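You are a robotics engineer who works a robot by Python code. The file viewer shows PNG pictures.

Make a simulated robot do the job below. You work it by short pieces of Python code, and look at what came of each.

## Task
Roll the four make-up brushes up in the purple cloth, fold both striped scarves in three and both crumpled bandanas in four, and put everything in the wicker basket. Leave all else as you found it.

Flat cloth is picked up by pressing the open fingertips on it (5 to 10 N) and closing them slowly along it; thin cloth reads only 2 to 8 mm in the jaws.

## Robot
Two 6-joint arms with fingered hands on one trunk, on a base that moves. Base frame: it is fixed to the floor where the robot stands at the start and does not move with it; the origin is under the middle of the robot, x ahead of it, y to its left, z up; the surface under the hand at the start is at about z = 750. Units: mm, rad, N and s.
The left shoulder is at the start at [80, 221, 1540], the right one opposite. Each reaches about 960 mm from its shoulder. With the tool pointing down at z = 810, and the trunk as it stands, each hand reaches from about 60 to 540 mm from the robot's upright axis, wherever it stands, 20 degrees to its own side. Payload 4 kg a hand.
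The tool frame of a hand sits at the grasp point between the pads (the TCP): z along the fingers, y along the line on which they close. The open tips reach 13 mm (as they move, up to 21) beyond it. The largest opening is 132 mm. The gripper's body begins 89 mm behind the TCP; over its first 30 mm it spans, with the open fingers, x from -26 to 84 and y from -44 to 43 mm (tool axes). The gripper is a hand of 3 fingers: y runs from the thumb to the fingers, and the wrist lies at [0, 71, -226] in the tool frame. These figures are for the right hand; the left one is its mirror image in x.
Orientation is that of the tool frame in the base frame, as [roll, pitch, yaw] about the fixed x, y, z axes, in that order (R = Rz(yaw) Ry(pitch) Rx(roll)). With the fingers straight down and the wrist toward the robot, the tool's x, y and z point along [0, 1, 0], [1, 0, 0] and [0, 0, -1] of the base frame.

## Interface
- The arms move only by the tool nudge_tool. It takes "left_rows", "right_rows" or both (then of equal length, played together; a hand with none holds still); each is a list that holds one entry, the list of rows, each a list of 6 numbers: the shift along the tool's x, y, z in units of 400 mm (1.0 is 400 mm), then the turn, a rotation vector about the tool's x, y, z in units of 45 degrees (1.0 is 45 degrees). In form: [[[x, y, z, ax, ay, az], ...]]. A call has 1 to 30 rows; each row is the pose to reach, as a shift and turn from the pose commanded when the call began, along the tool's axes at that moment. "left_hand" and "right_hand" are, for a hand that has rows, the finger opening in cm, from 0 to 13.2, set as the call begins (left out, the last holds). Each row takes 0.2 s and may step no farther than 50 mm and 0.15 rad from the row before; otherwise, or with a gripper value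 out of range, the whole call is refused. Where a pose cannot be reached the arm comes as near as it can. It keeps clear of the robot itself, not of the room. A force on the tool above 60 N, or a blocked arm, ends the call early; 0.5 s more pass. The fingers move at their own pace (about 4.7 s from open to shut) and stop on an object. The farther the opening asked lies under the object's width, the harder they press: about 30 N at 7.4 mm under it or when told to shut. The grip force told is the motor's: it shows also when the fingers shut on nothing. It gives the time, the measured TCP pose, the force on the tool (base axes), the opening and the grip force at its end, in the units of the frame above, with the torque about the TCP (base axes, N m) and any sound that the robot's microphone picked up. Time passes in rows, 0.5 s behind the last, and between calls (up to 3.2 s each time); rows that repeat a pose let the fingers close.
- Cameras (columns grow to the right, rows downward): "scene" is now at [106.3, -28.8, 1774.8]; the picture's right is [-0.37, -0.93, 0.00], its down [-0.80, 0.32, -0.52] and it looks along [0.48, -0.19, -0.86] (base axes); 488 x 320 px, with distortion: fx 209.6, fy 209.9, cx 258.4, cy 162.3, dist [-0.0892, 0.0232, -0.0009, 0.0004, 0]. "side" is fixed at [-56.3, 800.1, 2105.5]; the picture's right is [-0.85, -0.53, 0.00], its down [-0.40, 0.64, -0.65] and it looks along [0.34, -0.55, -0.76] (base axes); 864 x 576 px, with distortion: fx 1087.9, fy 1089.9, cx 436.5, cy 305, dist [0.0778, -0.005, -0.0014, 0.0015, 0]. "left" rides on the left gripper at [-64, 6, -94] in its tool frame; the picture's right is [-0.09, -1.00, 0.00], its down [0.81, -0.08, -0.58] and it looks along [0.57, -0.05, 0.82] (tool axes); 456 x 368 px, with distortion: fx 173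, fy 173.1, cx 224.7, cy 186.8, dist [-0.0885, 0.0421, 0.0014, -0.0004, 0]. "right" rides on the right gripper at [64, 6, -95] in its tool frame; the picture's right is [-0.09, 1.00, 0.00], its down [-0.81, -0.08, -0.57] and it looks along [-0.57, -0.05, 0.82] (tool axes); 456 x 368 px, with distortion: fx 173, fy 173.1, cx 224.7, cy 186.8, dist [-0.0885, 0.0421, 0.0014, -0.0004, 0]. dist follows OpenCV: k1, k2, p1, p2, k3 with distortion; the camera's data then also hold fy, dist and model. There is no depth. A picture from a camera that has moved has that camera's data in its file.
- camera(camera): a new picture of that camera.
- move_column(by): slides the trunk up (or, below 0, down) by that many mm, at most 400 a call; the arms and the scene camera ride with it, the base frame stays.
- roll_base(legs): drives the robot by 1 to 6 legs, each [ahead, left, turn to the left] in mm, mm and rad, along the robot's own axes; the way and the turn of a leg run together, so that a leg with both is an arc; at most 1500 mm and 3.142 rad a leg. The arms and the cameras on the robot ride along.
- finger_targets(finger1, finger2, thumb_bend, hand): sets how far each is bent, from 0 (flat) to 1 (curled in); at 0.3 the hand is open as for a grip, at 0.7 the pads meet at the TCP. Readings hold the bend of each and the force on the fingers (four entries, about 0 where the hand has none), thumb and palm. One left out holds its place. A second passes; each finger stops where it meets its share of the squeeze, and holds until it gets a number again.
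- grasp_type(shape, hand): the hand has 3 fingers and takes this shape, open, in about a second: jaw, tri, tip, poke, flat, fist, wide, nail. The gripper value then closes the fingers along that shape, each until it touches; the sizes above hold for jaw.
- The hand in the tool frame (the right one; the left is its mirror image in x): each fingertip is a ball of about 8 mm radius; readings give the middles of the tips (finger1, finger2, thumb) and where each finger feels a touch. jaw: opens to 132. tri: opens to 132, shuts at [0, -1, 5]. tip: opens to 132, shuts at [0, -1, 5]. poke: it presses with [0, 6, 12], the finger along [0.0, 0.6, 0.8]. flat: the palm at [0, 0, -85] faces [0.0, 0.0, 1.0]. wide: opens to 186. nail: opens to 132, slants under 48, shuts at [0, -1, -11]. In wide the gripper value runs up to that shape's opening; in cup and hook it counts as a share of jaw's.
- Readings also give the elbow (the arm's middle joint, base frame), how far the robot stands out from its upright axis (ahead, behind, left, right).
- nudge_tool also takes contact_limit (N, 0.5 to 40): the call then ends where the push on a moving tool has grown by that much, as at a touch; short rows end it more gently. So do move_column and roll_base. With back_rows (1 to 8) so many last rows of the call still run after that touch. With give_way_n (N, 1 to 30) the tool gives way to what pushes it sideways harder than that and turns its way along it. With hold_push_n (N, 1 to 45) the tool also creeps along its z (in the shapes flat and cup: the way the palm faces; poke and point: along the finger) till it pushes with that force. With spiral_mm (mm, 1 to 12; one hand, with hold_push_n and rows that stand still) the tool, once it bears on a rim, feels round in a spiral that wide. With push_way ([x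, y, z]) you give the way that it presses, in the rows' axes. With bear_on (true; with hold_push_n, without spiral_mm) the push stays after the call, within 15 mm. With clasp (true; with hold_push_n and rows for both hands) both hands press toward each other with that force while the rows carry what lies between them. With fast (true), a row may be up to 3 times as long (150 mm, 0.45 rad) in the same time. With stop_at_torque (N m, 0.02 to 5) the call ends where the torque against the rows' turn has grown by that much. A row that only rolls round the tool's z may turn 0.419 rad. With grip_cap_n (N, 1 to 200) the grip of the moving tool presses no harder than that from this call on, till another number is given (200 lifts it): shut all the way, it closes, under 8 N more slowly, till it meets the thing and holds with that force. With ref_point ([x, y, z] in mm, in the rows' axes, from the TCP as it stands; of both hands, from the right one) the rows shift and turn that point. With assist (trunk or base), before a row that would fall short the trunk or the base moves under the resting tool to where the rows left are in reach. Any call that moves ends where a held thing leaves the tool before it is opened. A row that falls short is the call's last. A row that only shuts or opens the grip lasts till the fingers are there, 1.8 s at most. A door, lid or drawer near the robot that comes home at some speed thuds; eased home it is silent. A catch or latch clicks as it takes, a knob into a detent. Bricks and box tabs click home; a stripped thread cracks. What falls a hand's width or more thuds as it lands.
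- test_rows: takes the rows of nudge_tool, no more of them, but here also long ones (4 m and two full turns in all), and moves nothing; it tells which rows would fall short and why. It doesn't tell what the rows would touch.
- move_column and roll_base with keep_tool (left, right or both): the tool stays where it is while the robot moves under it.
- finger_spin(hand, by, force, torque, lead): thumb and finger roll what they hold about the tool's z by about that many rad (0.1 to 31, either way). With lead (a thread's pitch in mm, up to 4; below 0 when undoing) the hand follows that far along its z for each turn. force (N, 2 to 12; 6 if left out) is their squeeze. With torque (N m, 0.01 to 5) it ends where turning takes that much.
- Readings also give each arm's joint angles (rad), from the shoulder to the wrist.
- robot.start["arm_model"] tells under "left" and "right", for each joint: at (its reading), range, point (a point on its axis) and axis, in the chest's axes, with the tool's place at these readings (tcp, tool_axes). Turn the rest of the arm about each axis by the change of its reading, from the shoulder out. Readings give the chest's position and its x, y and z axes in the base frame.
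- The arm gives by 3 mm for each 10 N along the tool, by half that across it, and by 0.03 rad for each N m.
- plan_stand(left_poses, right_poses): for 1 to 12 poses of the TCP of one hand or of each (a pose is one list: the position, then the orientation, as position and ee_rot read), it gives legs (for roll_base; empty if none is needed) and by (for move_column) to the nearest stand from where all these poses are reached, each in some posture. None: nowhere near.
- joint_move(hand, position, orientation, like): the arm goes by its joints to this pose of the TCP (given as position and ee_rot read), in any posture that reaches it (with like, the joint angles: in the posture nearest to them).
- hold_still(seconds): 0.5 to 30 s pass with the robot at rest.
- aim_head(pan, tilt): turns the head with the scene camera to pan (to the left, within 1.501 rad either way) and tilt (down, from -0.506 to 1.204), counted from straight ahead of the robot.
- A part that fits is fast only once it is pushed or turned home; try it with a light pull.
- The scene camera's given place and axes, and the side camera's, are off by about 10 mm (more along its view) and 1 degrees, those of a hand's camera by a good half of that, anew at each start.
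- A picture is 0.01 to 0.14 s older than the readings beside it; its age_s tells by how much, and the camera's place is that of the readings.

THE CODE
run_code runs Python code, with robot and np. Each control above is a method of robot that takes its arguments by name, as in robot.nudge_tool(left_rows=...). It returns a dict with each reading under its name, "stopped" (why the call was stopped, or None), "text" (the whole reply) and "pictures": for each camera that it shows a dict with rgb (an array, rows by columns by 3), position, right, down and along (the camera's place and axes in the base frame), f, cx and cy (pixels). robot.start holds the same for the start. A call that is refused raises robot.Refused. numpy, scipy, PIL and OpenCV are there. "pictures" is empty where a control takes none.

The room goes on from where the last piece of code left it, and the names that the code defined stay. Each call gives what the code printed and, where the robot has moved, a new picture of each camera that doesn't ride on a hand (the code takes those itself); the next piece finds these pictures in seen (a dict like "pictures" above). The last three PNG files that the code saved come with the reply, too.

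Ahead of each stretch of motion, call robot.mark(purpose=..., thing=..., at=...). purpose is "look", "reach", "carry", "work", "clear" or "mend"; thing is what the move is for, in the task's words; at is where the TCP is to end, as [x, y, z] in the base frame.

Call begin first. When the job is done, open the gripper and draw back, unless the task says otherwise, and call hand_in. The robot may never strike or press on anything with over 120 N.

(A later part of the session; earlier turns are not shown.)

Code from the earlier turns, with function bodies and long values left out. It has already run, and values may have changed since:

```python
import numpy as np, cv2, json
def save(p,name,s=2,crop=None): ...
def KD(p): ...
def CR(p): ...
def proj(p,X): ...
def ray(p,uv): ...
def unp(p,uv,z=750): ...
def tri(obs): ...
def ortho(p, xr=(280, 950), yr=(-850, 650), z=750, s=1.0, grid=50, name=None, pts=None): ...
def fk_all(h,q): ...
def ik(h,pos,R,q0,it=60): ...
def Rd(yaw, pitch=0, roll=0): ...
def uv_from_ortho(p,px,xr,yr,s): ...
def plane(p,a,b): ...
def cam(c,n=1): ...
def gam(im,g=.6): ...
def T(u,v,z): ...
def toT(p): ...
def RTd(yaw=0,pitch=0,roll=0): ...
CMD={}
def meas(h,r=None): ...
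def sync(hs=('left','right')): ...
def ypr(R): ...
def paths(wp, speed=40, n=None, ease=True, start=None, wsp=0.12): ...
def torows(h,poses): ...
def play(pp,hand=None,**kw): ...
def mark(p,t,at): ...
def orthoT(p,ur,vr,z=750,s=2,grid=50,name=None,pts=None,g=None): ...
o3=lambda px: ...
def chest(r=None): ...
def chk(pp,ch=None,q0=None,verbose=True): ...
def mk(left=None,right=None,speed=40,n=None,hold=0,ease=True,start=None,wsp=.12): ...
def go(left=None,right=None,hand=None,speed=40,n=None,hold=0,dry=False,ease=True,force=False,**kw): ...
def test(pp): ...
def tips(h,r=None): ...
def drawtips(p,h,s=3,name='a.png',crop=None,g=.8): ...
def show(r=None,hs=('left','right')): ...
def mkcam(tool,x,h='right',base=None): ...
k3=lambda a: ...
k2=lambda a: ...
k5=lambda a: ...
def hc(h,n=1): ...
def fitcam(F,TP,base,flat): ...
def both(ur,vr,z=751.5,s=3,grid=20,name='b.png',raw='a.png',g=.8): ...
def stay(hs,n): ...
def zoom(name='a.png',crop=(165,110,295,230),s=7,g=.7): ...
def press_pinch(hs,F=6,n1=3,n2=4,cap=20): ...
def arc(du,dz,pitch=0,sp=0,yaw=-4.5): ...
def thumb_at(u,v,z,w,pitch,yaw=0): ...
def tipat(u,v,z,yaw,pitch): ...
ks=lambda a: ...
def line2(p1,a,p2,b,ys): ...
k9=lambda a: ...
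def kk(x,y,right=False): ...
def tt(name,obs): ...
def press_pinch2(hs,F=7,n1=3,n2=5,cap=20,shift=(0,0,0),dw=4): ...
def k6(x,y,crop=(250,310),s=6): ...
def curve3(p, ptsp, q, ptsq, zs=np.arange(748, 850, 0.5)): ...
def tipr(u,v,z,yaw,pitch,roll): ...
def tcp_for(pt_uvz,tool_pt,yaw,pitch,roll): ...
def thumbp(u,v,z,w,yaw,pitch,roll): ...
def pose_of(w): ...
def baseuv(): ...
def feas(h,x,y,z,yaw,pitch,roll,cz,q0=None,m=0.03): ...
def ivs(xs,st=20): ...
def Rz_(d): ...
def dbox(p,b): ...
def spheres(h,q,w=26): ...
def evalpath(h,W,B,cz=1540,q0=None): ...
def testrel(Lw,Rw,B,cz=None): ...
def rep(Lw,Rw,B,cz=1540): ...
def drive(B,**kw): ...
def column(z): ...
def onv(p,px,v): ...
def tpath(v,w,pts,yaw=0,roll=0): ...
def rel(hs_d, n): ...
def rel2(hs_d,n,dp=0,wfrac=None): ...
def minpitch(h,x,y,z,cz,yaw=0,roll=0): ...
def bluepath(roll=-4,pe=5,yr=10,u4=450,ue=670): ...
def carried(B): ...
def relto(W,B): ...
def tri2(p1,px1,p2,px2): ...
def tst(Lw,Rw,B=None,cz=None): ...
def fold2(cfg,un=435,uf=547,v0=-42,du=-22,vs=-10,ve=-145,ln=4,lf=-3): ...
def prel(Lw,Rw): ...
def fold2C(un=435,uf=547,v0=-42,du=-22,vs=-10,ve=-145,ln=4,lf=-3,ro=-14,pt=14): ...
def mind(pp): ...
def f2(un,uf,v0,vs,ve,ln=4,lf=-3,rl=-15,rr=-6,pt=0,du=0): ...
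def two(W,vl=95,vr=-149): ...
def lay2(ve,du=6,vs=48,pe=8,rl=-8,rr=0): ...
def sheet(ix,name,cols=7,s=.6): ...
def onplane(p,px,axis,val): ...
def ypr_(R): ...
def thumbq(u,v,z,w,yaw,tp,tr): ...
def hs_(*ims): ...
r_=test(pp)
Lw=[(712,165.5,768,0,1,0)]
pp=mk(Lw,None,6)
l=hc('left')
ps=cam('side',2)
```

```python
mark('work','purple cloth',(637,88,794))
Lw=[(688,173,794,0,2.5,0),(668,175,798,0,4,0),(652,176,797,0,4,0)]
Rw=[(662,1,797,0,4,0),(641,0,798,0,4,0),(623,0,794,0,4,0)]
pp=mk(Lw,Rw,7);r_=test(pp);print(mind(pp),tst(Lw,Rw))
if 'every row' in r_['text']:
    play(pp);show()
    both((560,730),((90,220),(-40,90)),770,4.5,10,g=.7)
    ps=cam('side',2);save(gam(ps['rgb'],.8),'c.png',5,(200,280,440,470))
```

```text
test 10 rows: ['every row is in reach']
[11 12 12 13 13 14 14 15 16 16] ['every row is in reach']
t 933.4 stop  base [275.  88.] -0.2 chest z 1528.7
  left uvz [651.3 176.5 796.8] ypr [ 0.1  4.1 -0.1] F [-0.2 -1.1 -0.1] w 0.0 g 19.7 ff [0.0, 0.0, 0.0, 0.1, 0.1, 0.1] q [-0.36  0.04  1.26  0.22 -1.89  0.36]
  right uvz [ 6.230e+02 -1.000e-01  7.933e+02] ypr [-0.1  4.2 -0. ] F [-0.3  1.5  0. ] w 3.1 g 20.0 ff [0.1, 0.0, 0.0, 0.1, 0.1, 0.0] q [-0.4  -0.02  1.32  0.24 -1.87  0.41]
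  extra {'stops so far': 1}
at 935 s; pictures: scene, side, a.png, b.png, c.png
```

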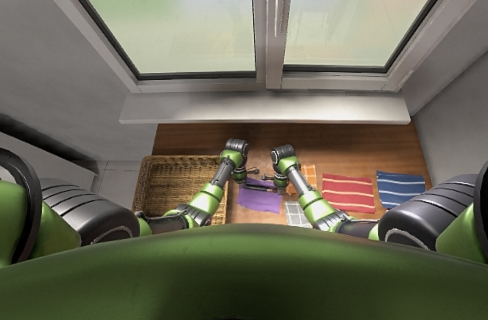

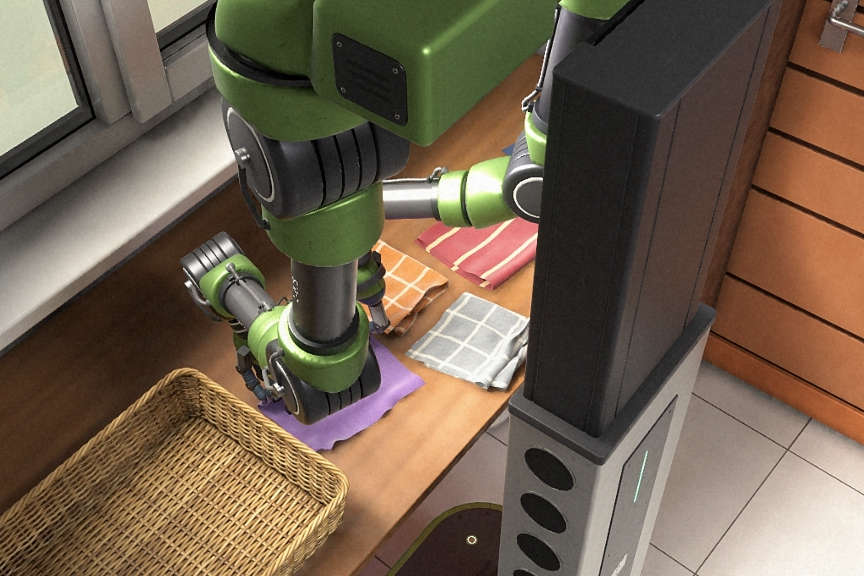

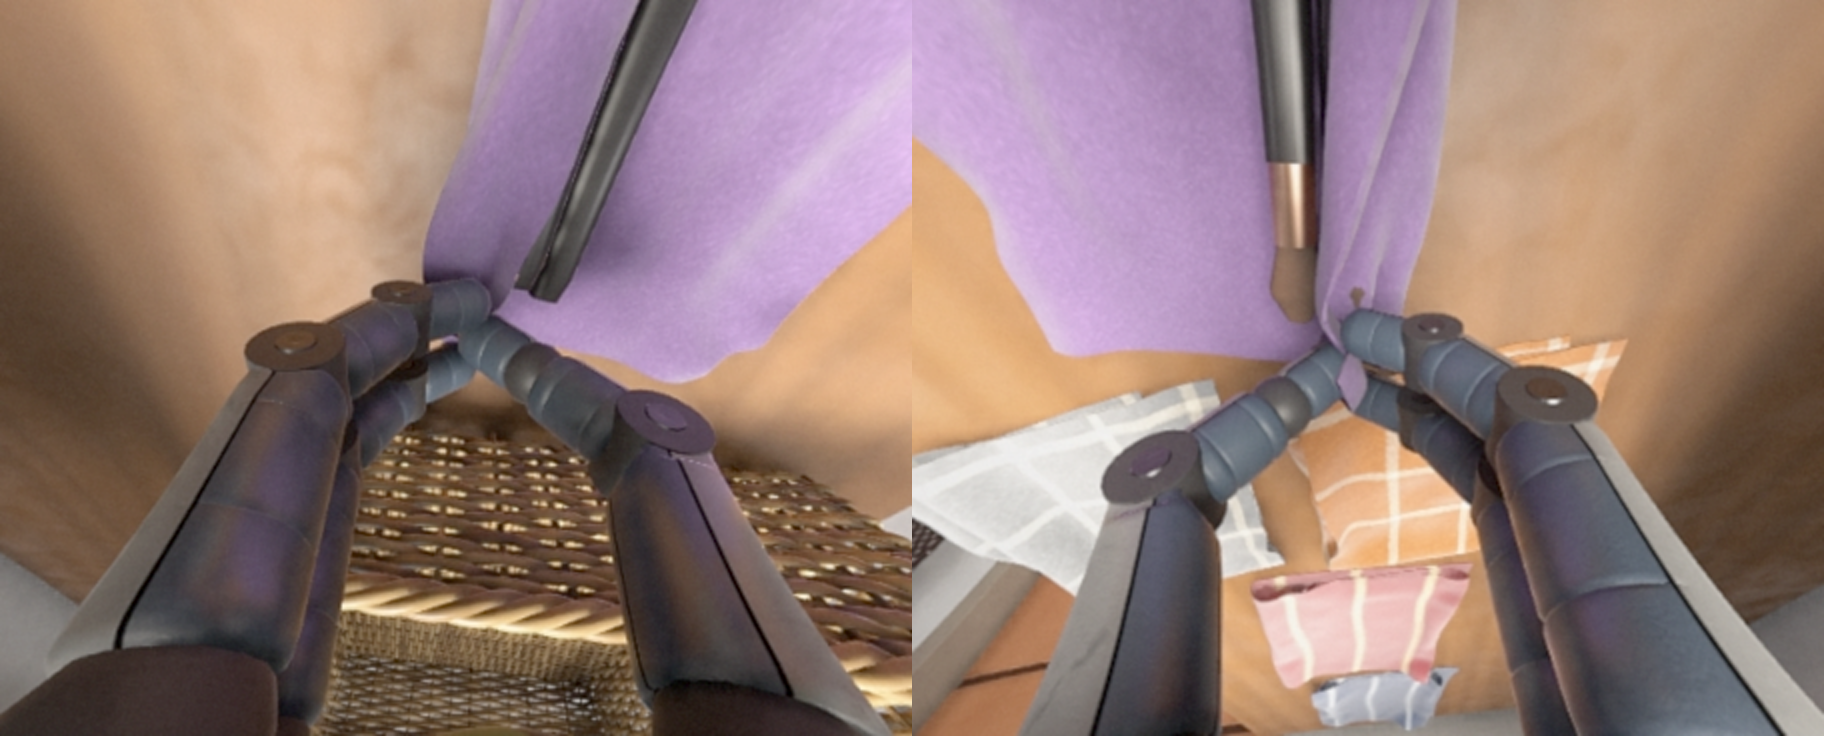

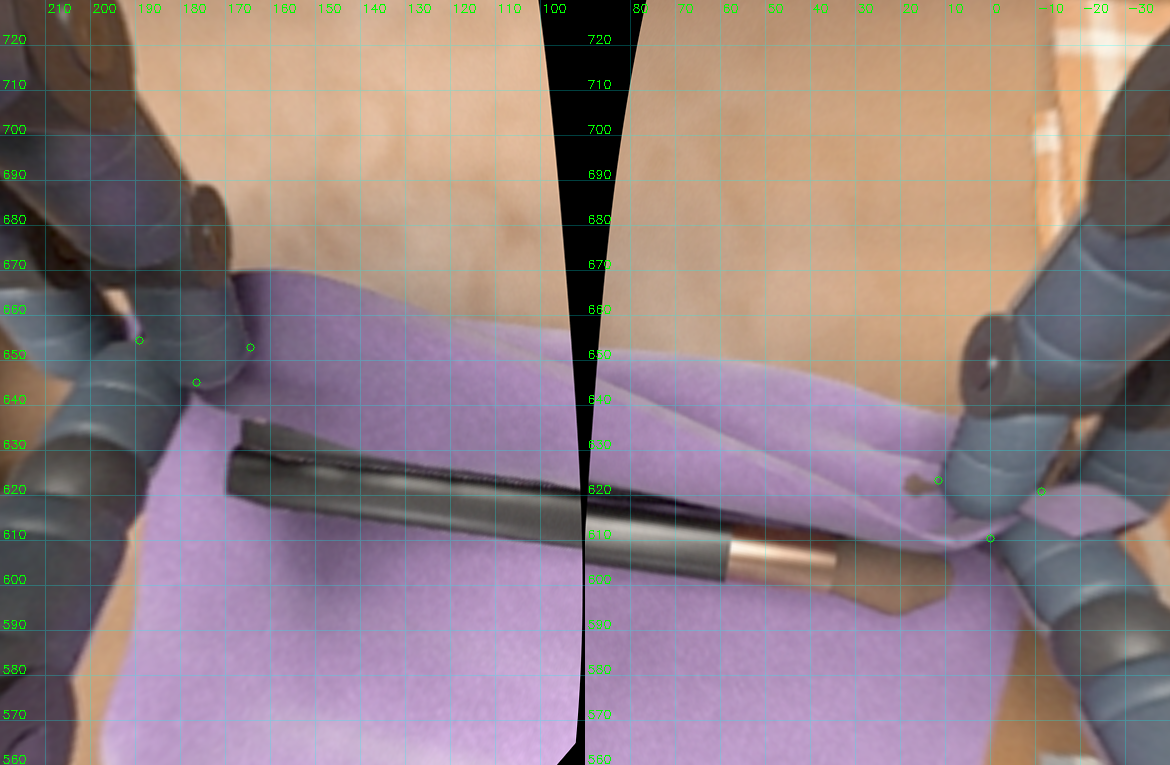

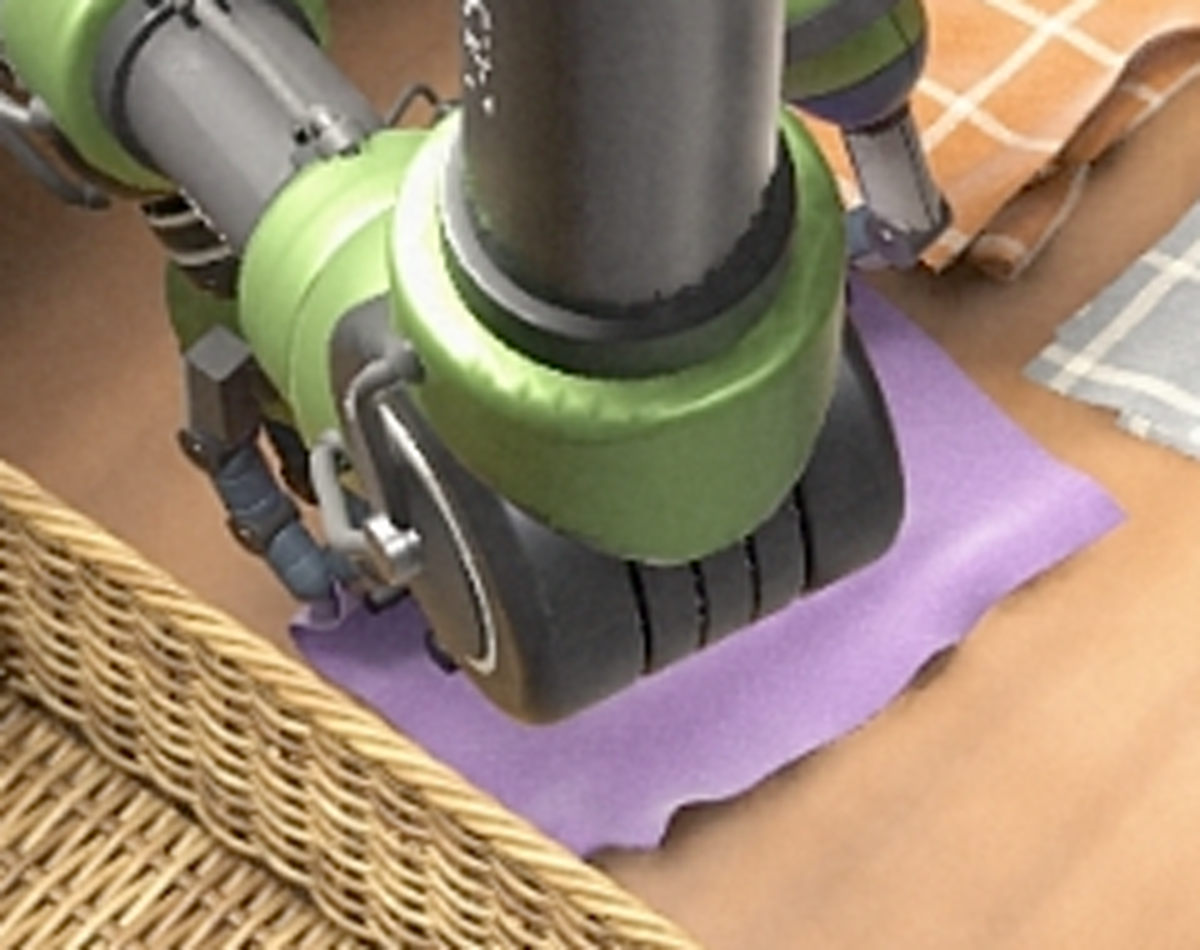

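```python
mark('work','purple cloth',(592,176,787))
Lw=[(643,176,796,0,4,0)];Rw=[(610,0,786,0,4,0)]
pp=mk(Lw,Rw,5);print(mind(pp))
WL=[(641,176,796.5,0,4,0),(638,176,797,0,4,0),(633,176,797,0,4,0),(626,176,796.5,0,4,0),(618,176,795.5,0,4,0),(610,176,793.5,0,4,0),(602,176,790,0,4,0),(595,176,787,0,4,0),(590,177,785,0,4,0)]
# the right leans out so that the two hand cameras pass each other
WR=[(610,0,786,0,4,min(7,1.5*(k+1))) for k in range(len(WL))]
p2={'left':[pose_of(x) for x in WL],'right':[pose_of(x) for x in WR]};print(mind(p2))
r_=test({h:pp[h]+p2[h] for h in pp});print(tst(Lw+WL,Rw+WR))
```

```text
[16 17 18 19 19]
[20 21 21 21 21 20 21 22 25]
test 14 rows: ['every row is in reach']
['every row is in reach']
at 935 s; pictures: scene, side
```

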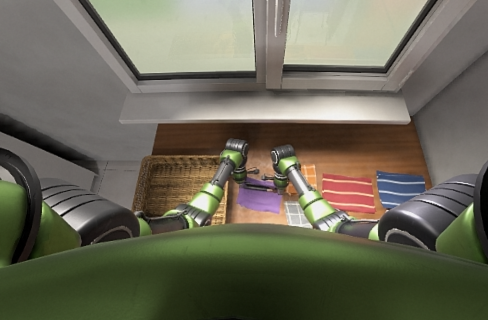

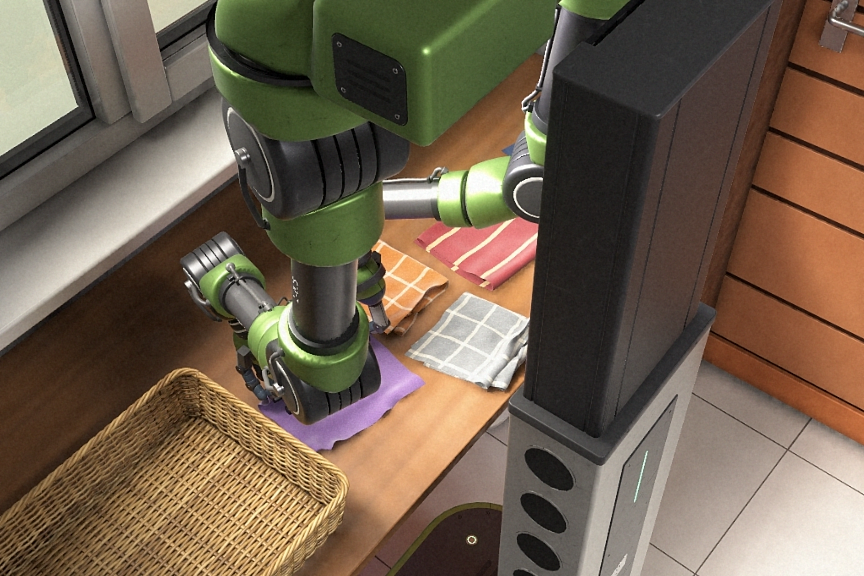

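```python
play(pp)
p2={h:[pp[h][-1]]+p2[h] for h in p2}
play(p2,hand={'left':26})
show()
both((560,730),((90,220),(-40,90)),770,4.5,10,g=.7)
ps=cam('side',2);save(gam(ps['rgb'],.8),'c.png',5,(200,280,440,470))
```

```text
t 943.1 stop  base [275.  88.] -0.2 chest z 1528.7
  left uvz [589.1 177.3 784.3] ypr [0.2 4.2 0. ] F [-0.7 -1.   0.6] w 27.3 g 0.1 ff [0.1, 0.1, 0.0, 0.0, 0.0, 0.0] q [-0.42 -0.1   1.37  0.25 -1.84  0.42]
  right uvz [ 6.094e+02 -4.000e-01  7.848e+02] ypr [-0.1  3.9  6.7] F [-0.7  0.2  0.4] w 0.8 g 19.7 ff [0.1, 0.0, 0.0, 0.1, 0.0, 0.1] q [-0.34 -0.07  1.34  0.3  -1.83  0.3 ]
  extra {'stops so far': 1}
at 943 s; pictures: scene, side, a.png, b.png, c.png
```

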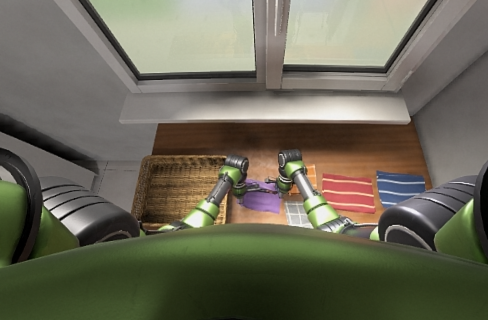

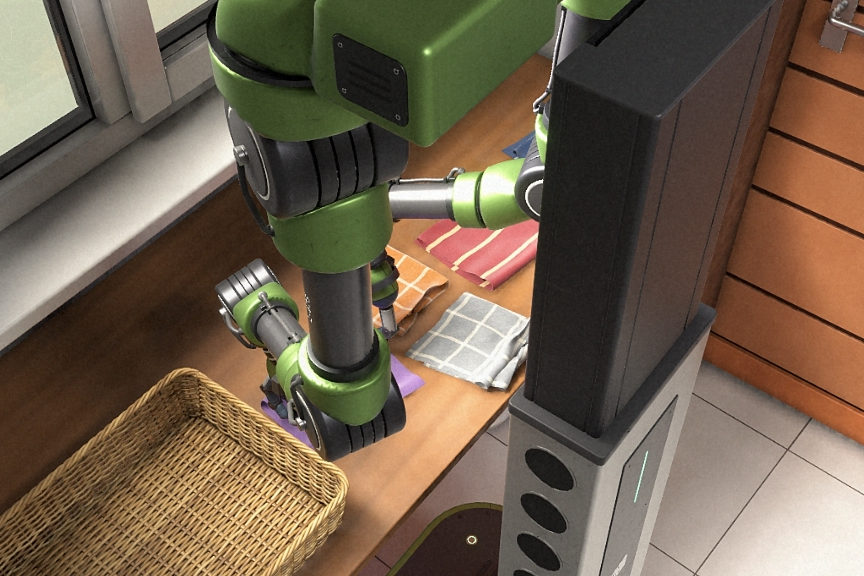

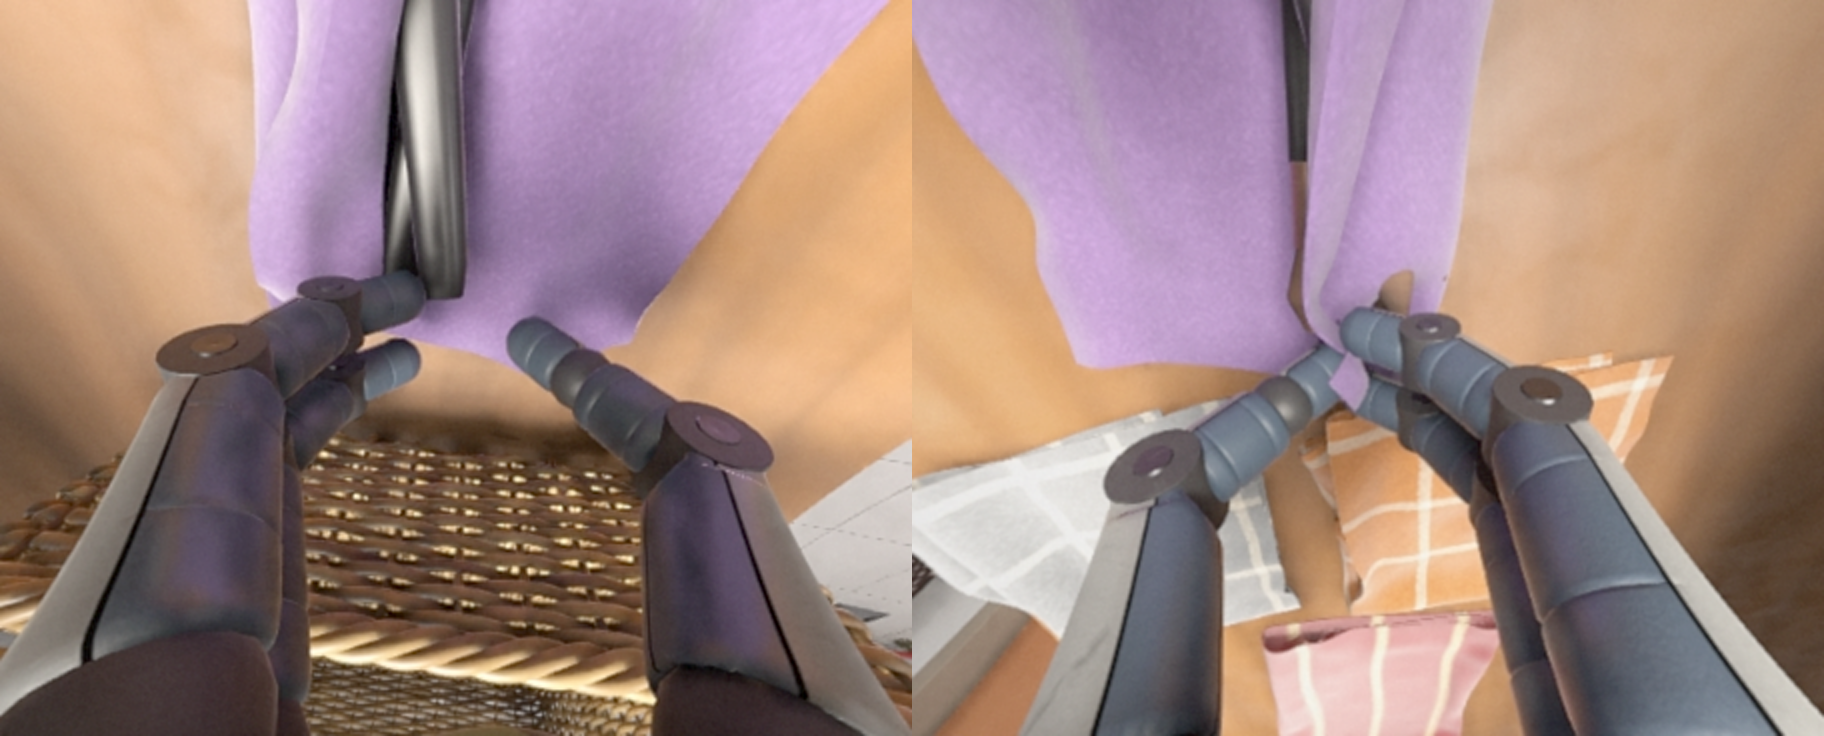

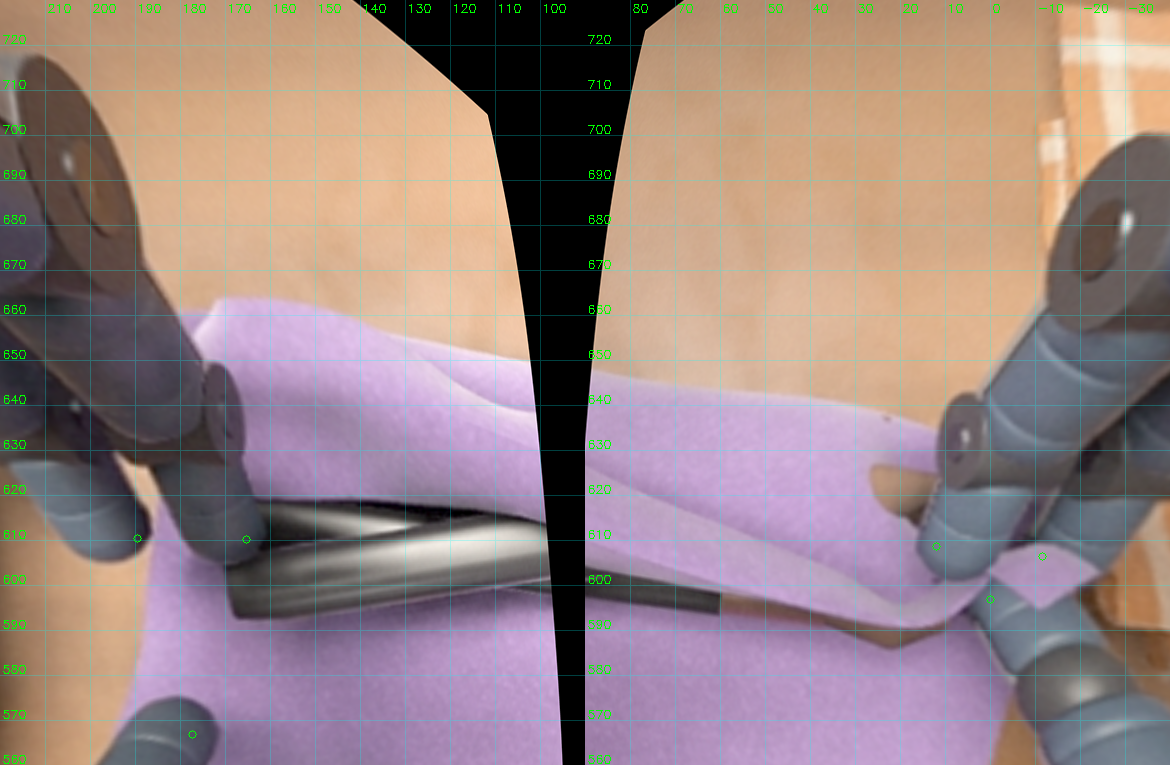

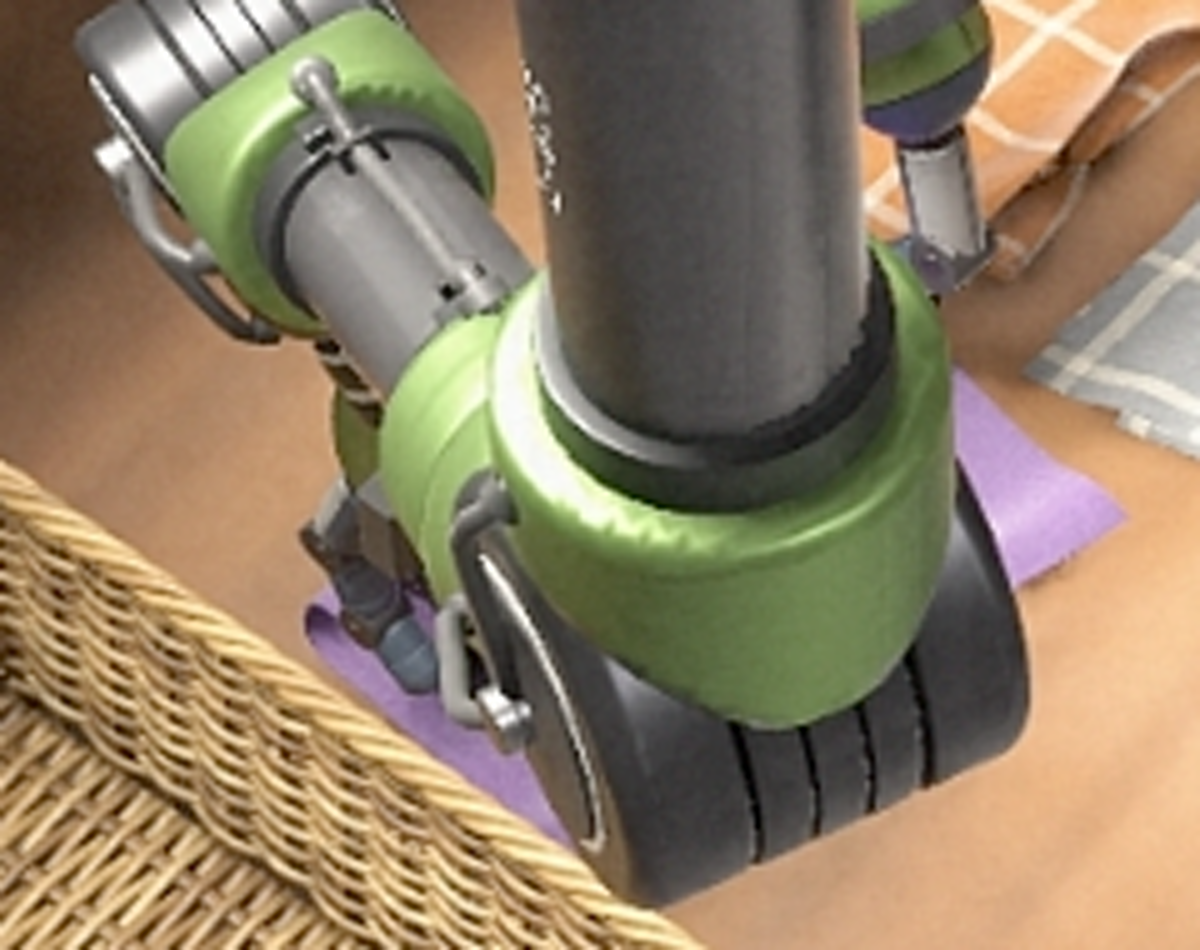

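```python
mark('mend','purple cloth',(665,150,812))
Lw=[(590,178,806,0,6,0),(640,170,818,0,7,0),(668,155,812,0,5,0)]
Rw=[(610,0,786,0,4,7)]*3
pp=mk(Lw,Rw,20);print(mind(pp));print(tst(Lw,Rw));r_=test({'left':pp['left']})
if 'every row' in r_['text']:
    play({'left':pp['left']});show()
    both((560,730),((70,220),(-40,110)),770,4.5,10,g=.7)
    ps=cam('side',3);save(gam(ps['rgb'],.8),'c.png',6,(230,300,430,460))
```

```text
[25 28 25 23 26 29 31]
['every row is in reach']
test 7 rows: ['every row is in reach']
t 945.0 stop  base [275.  88.] -0.2 chest z 1528.7
  left uvz [667.1 155.2 812. ] ypr [0.2 5.  0. ] F [-0.9 -0.7 -0.1] w 27.3 g 0.1 ff [0.0, 0.1, 0.0, 0.0, 0.0, 0.1] q [-0.4   0.08  1.27  0.24 -1.91  0.41]
  right uvz [ 6.097e+02 -5.000e-01  7.847e+02] ypr [-0.1  3.9  6.7] F [-0.4  0.3  0.7] w 0.8 g 19.5 ff [0.1, 0.1, 0.0, 0.0, 0.0, 0.1] q [-0.34 -0.07  1.34  0.3  -1.83  0.3 ]
  extra {'stops so far': 1}
at 945 s; pictures: scene, side, a.png, b.png, c.png
```

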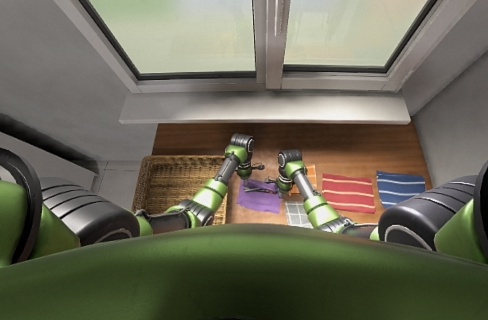

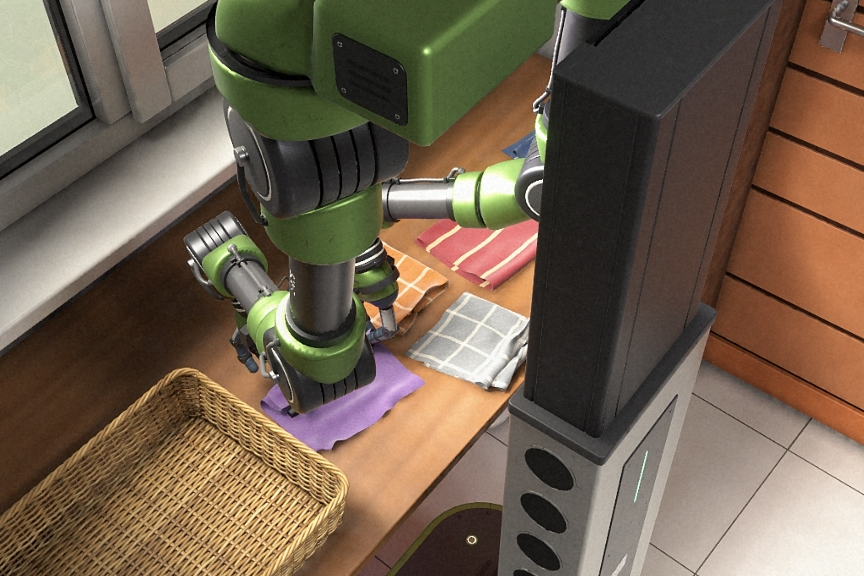

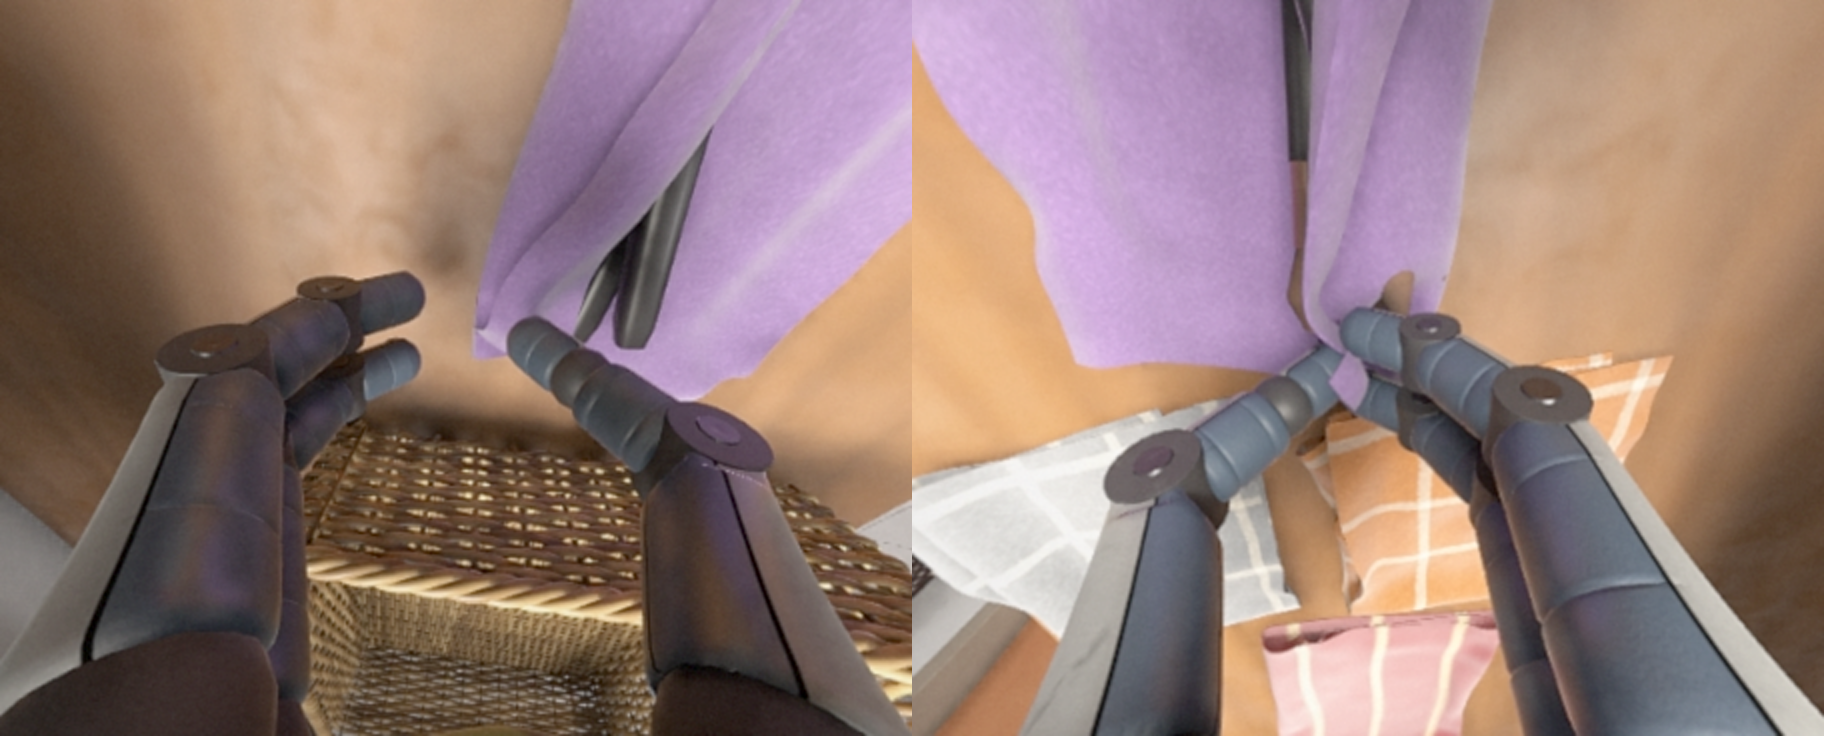

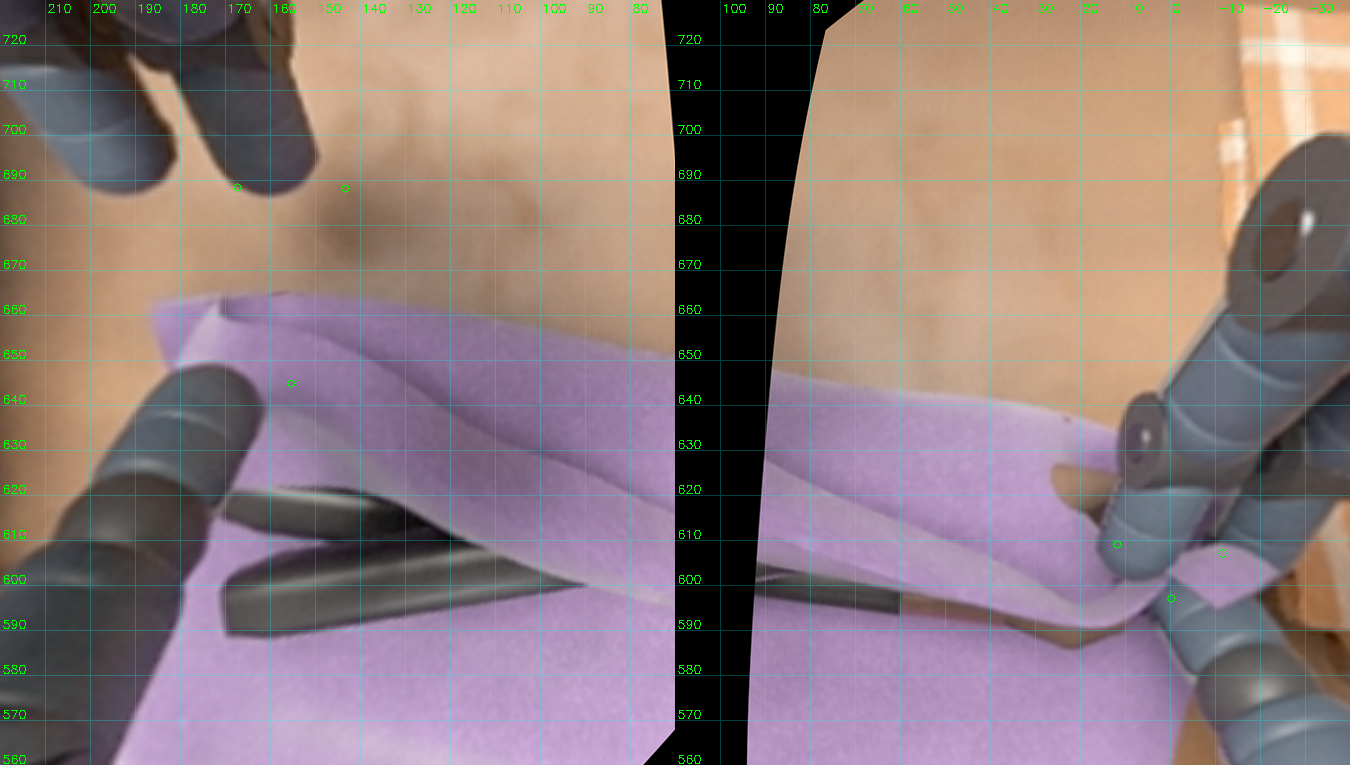

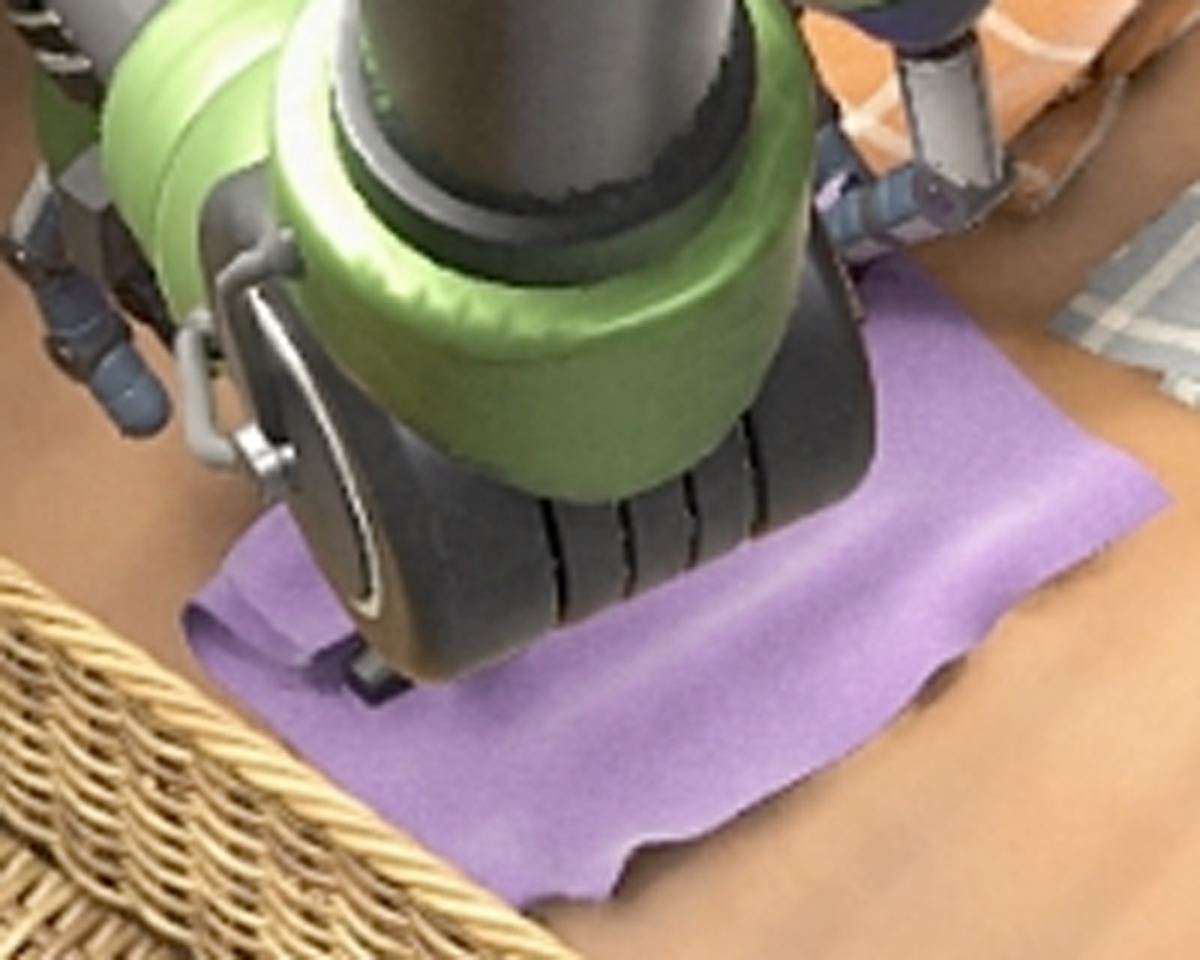

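```python
def fingp(u,v,z,w,yaw,pitch,roll):
    R=Rd(yaw,pitch,roll); p=np.array([u,v,z])-R@np.array([0,(w/2+8.5),4.6])
    return (p[0],p[1],p[2],yaw,pitch,roll)
w=82
LA=[(655,155,812,0,5,0),fingp(680,154,803,w,0,3.5,0),fingp(679,154,777,w,0,1,0)]
RA=[(610,0,786,0,4,11),(610,0,786,0,4,16),(610,0,786,0,4,17)]
LS=[fingp(660,154,778,w,0,1,0),fingp(628,153,779,w,0,1,0),fingp(613,153,791,w,0,2,0),fingp(600,153,796,w,0,2,0),fingp(582,153,793,w,0,2,0)]
print(np.round(LA+LS,1))
pp=mk(LA+LS,RA+[RA[-1]]*5,12);print(mind(pp));test(pp);print(tst(LA+LS,RA+[RA[-1]]*5))
```

```text
[[655.  155.  812.    0.    5.    0. ]
 [630.3 154.  804.6   0.    3.5   0. ]
 [629.4 154.  780.7   0.    1.    0. ]
 [610.4 154.  781.7   0.    1.    0. ]
 [578.4 153.  782.7   0.    1.    0. ]
 [563.4 153.  793.9   0.    2.    0. ]
 [550.4 153.  798.9   0.    2.    0. ]
 [532.4 153.  795.9   0.    2.    0. ]]
[29 25 20 19 21 25 23 20 20 22 26 29 35 42 50 53]
test 16 rows: ['every row is in reach']
['every row is in reach']
at 945 s; pictures: scene, side
```

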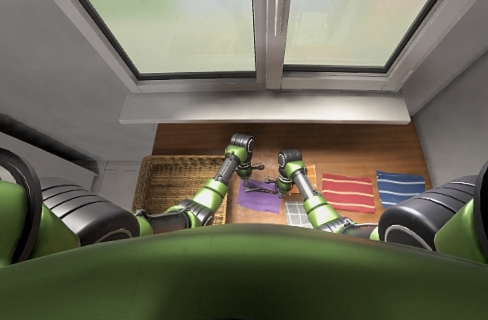

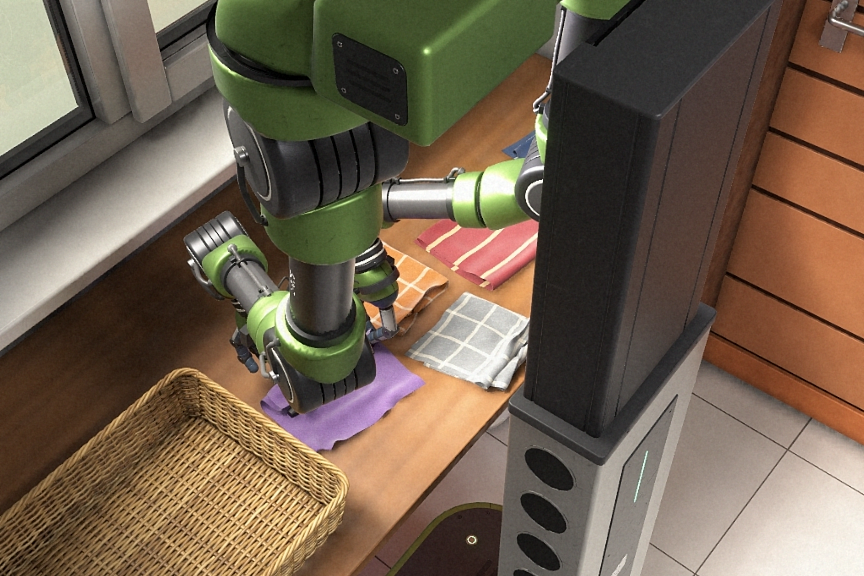

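```python
pp=mk(LA[:2],RA[:2],5.5);p2=mk(LA[2:],RA[2:],10,start={h:pp[h][-1] for h in pp});print(len(pp['left']),len(p2['left']))
pp={h:pp[h]+p2[h] for h in pp};print(mind(pp))
mark('mend','purple cloth',LA[-1][:3])
play(pp,hand={'left':w});show();print(np.round(toT(tips('left')),1))
both((560,730),((70,220),(-40,110)),773,4.5,10,g=.7)
```

```text
9 4
[30 28 26 24 23 21 20 20 19 20 21 24 25]
t 948.3 stop  base [275.  88.] -0.2 chest z 1528.7
  left uvz [628.7 154.  780.6] ypr [0.1 1.3 0.1] F [-0.3 -0.2  0.2] w 81.9 g 0.1 ff [0.0, 0.0, 0.0, 0.0, 0.1, 0.1] q [-0.42  0.06  1.18  0.27 -1.86  0.42]
  right uvz [ 6.093e+02 -7.000e-01  7.847e+02] ypr [-0.1  4.1 17. ] F [-0.3  0.2 -0.4] w 0.8 g 20.0 ff [0.0, 0.1, 0.0, 0.0, 0.0, 0.1] q [-0.22 -0.09  1.34  0.38 -1.82  0.11]
  extra {'stops so far': 1}
[[676.6 141.9 776.9]
 [678.1 166.1 776.4]
 [578.5 154.1 775.2]]
at 948 s; pictures: scene, side, a.png, b.png
```

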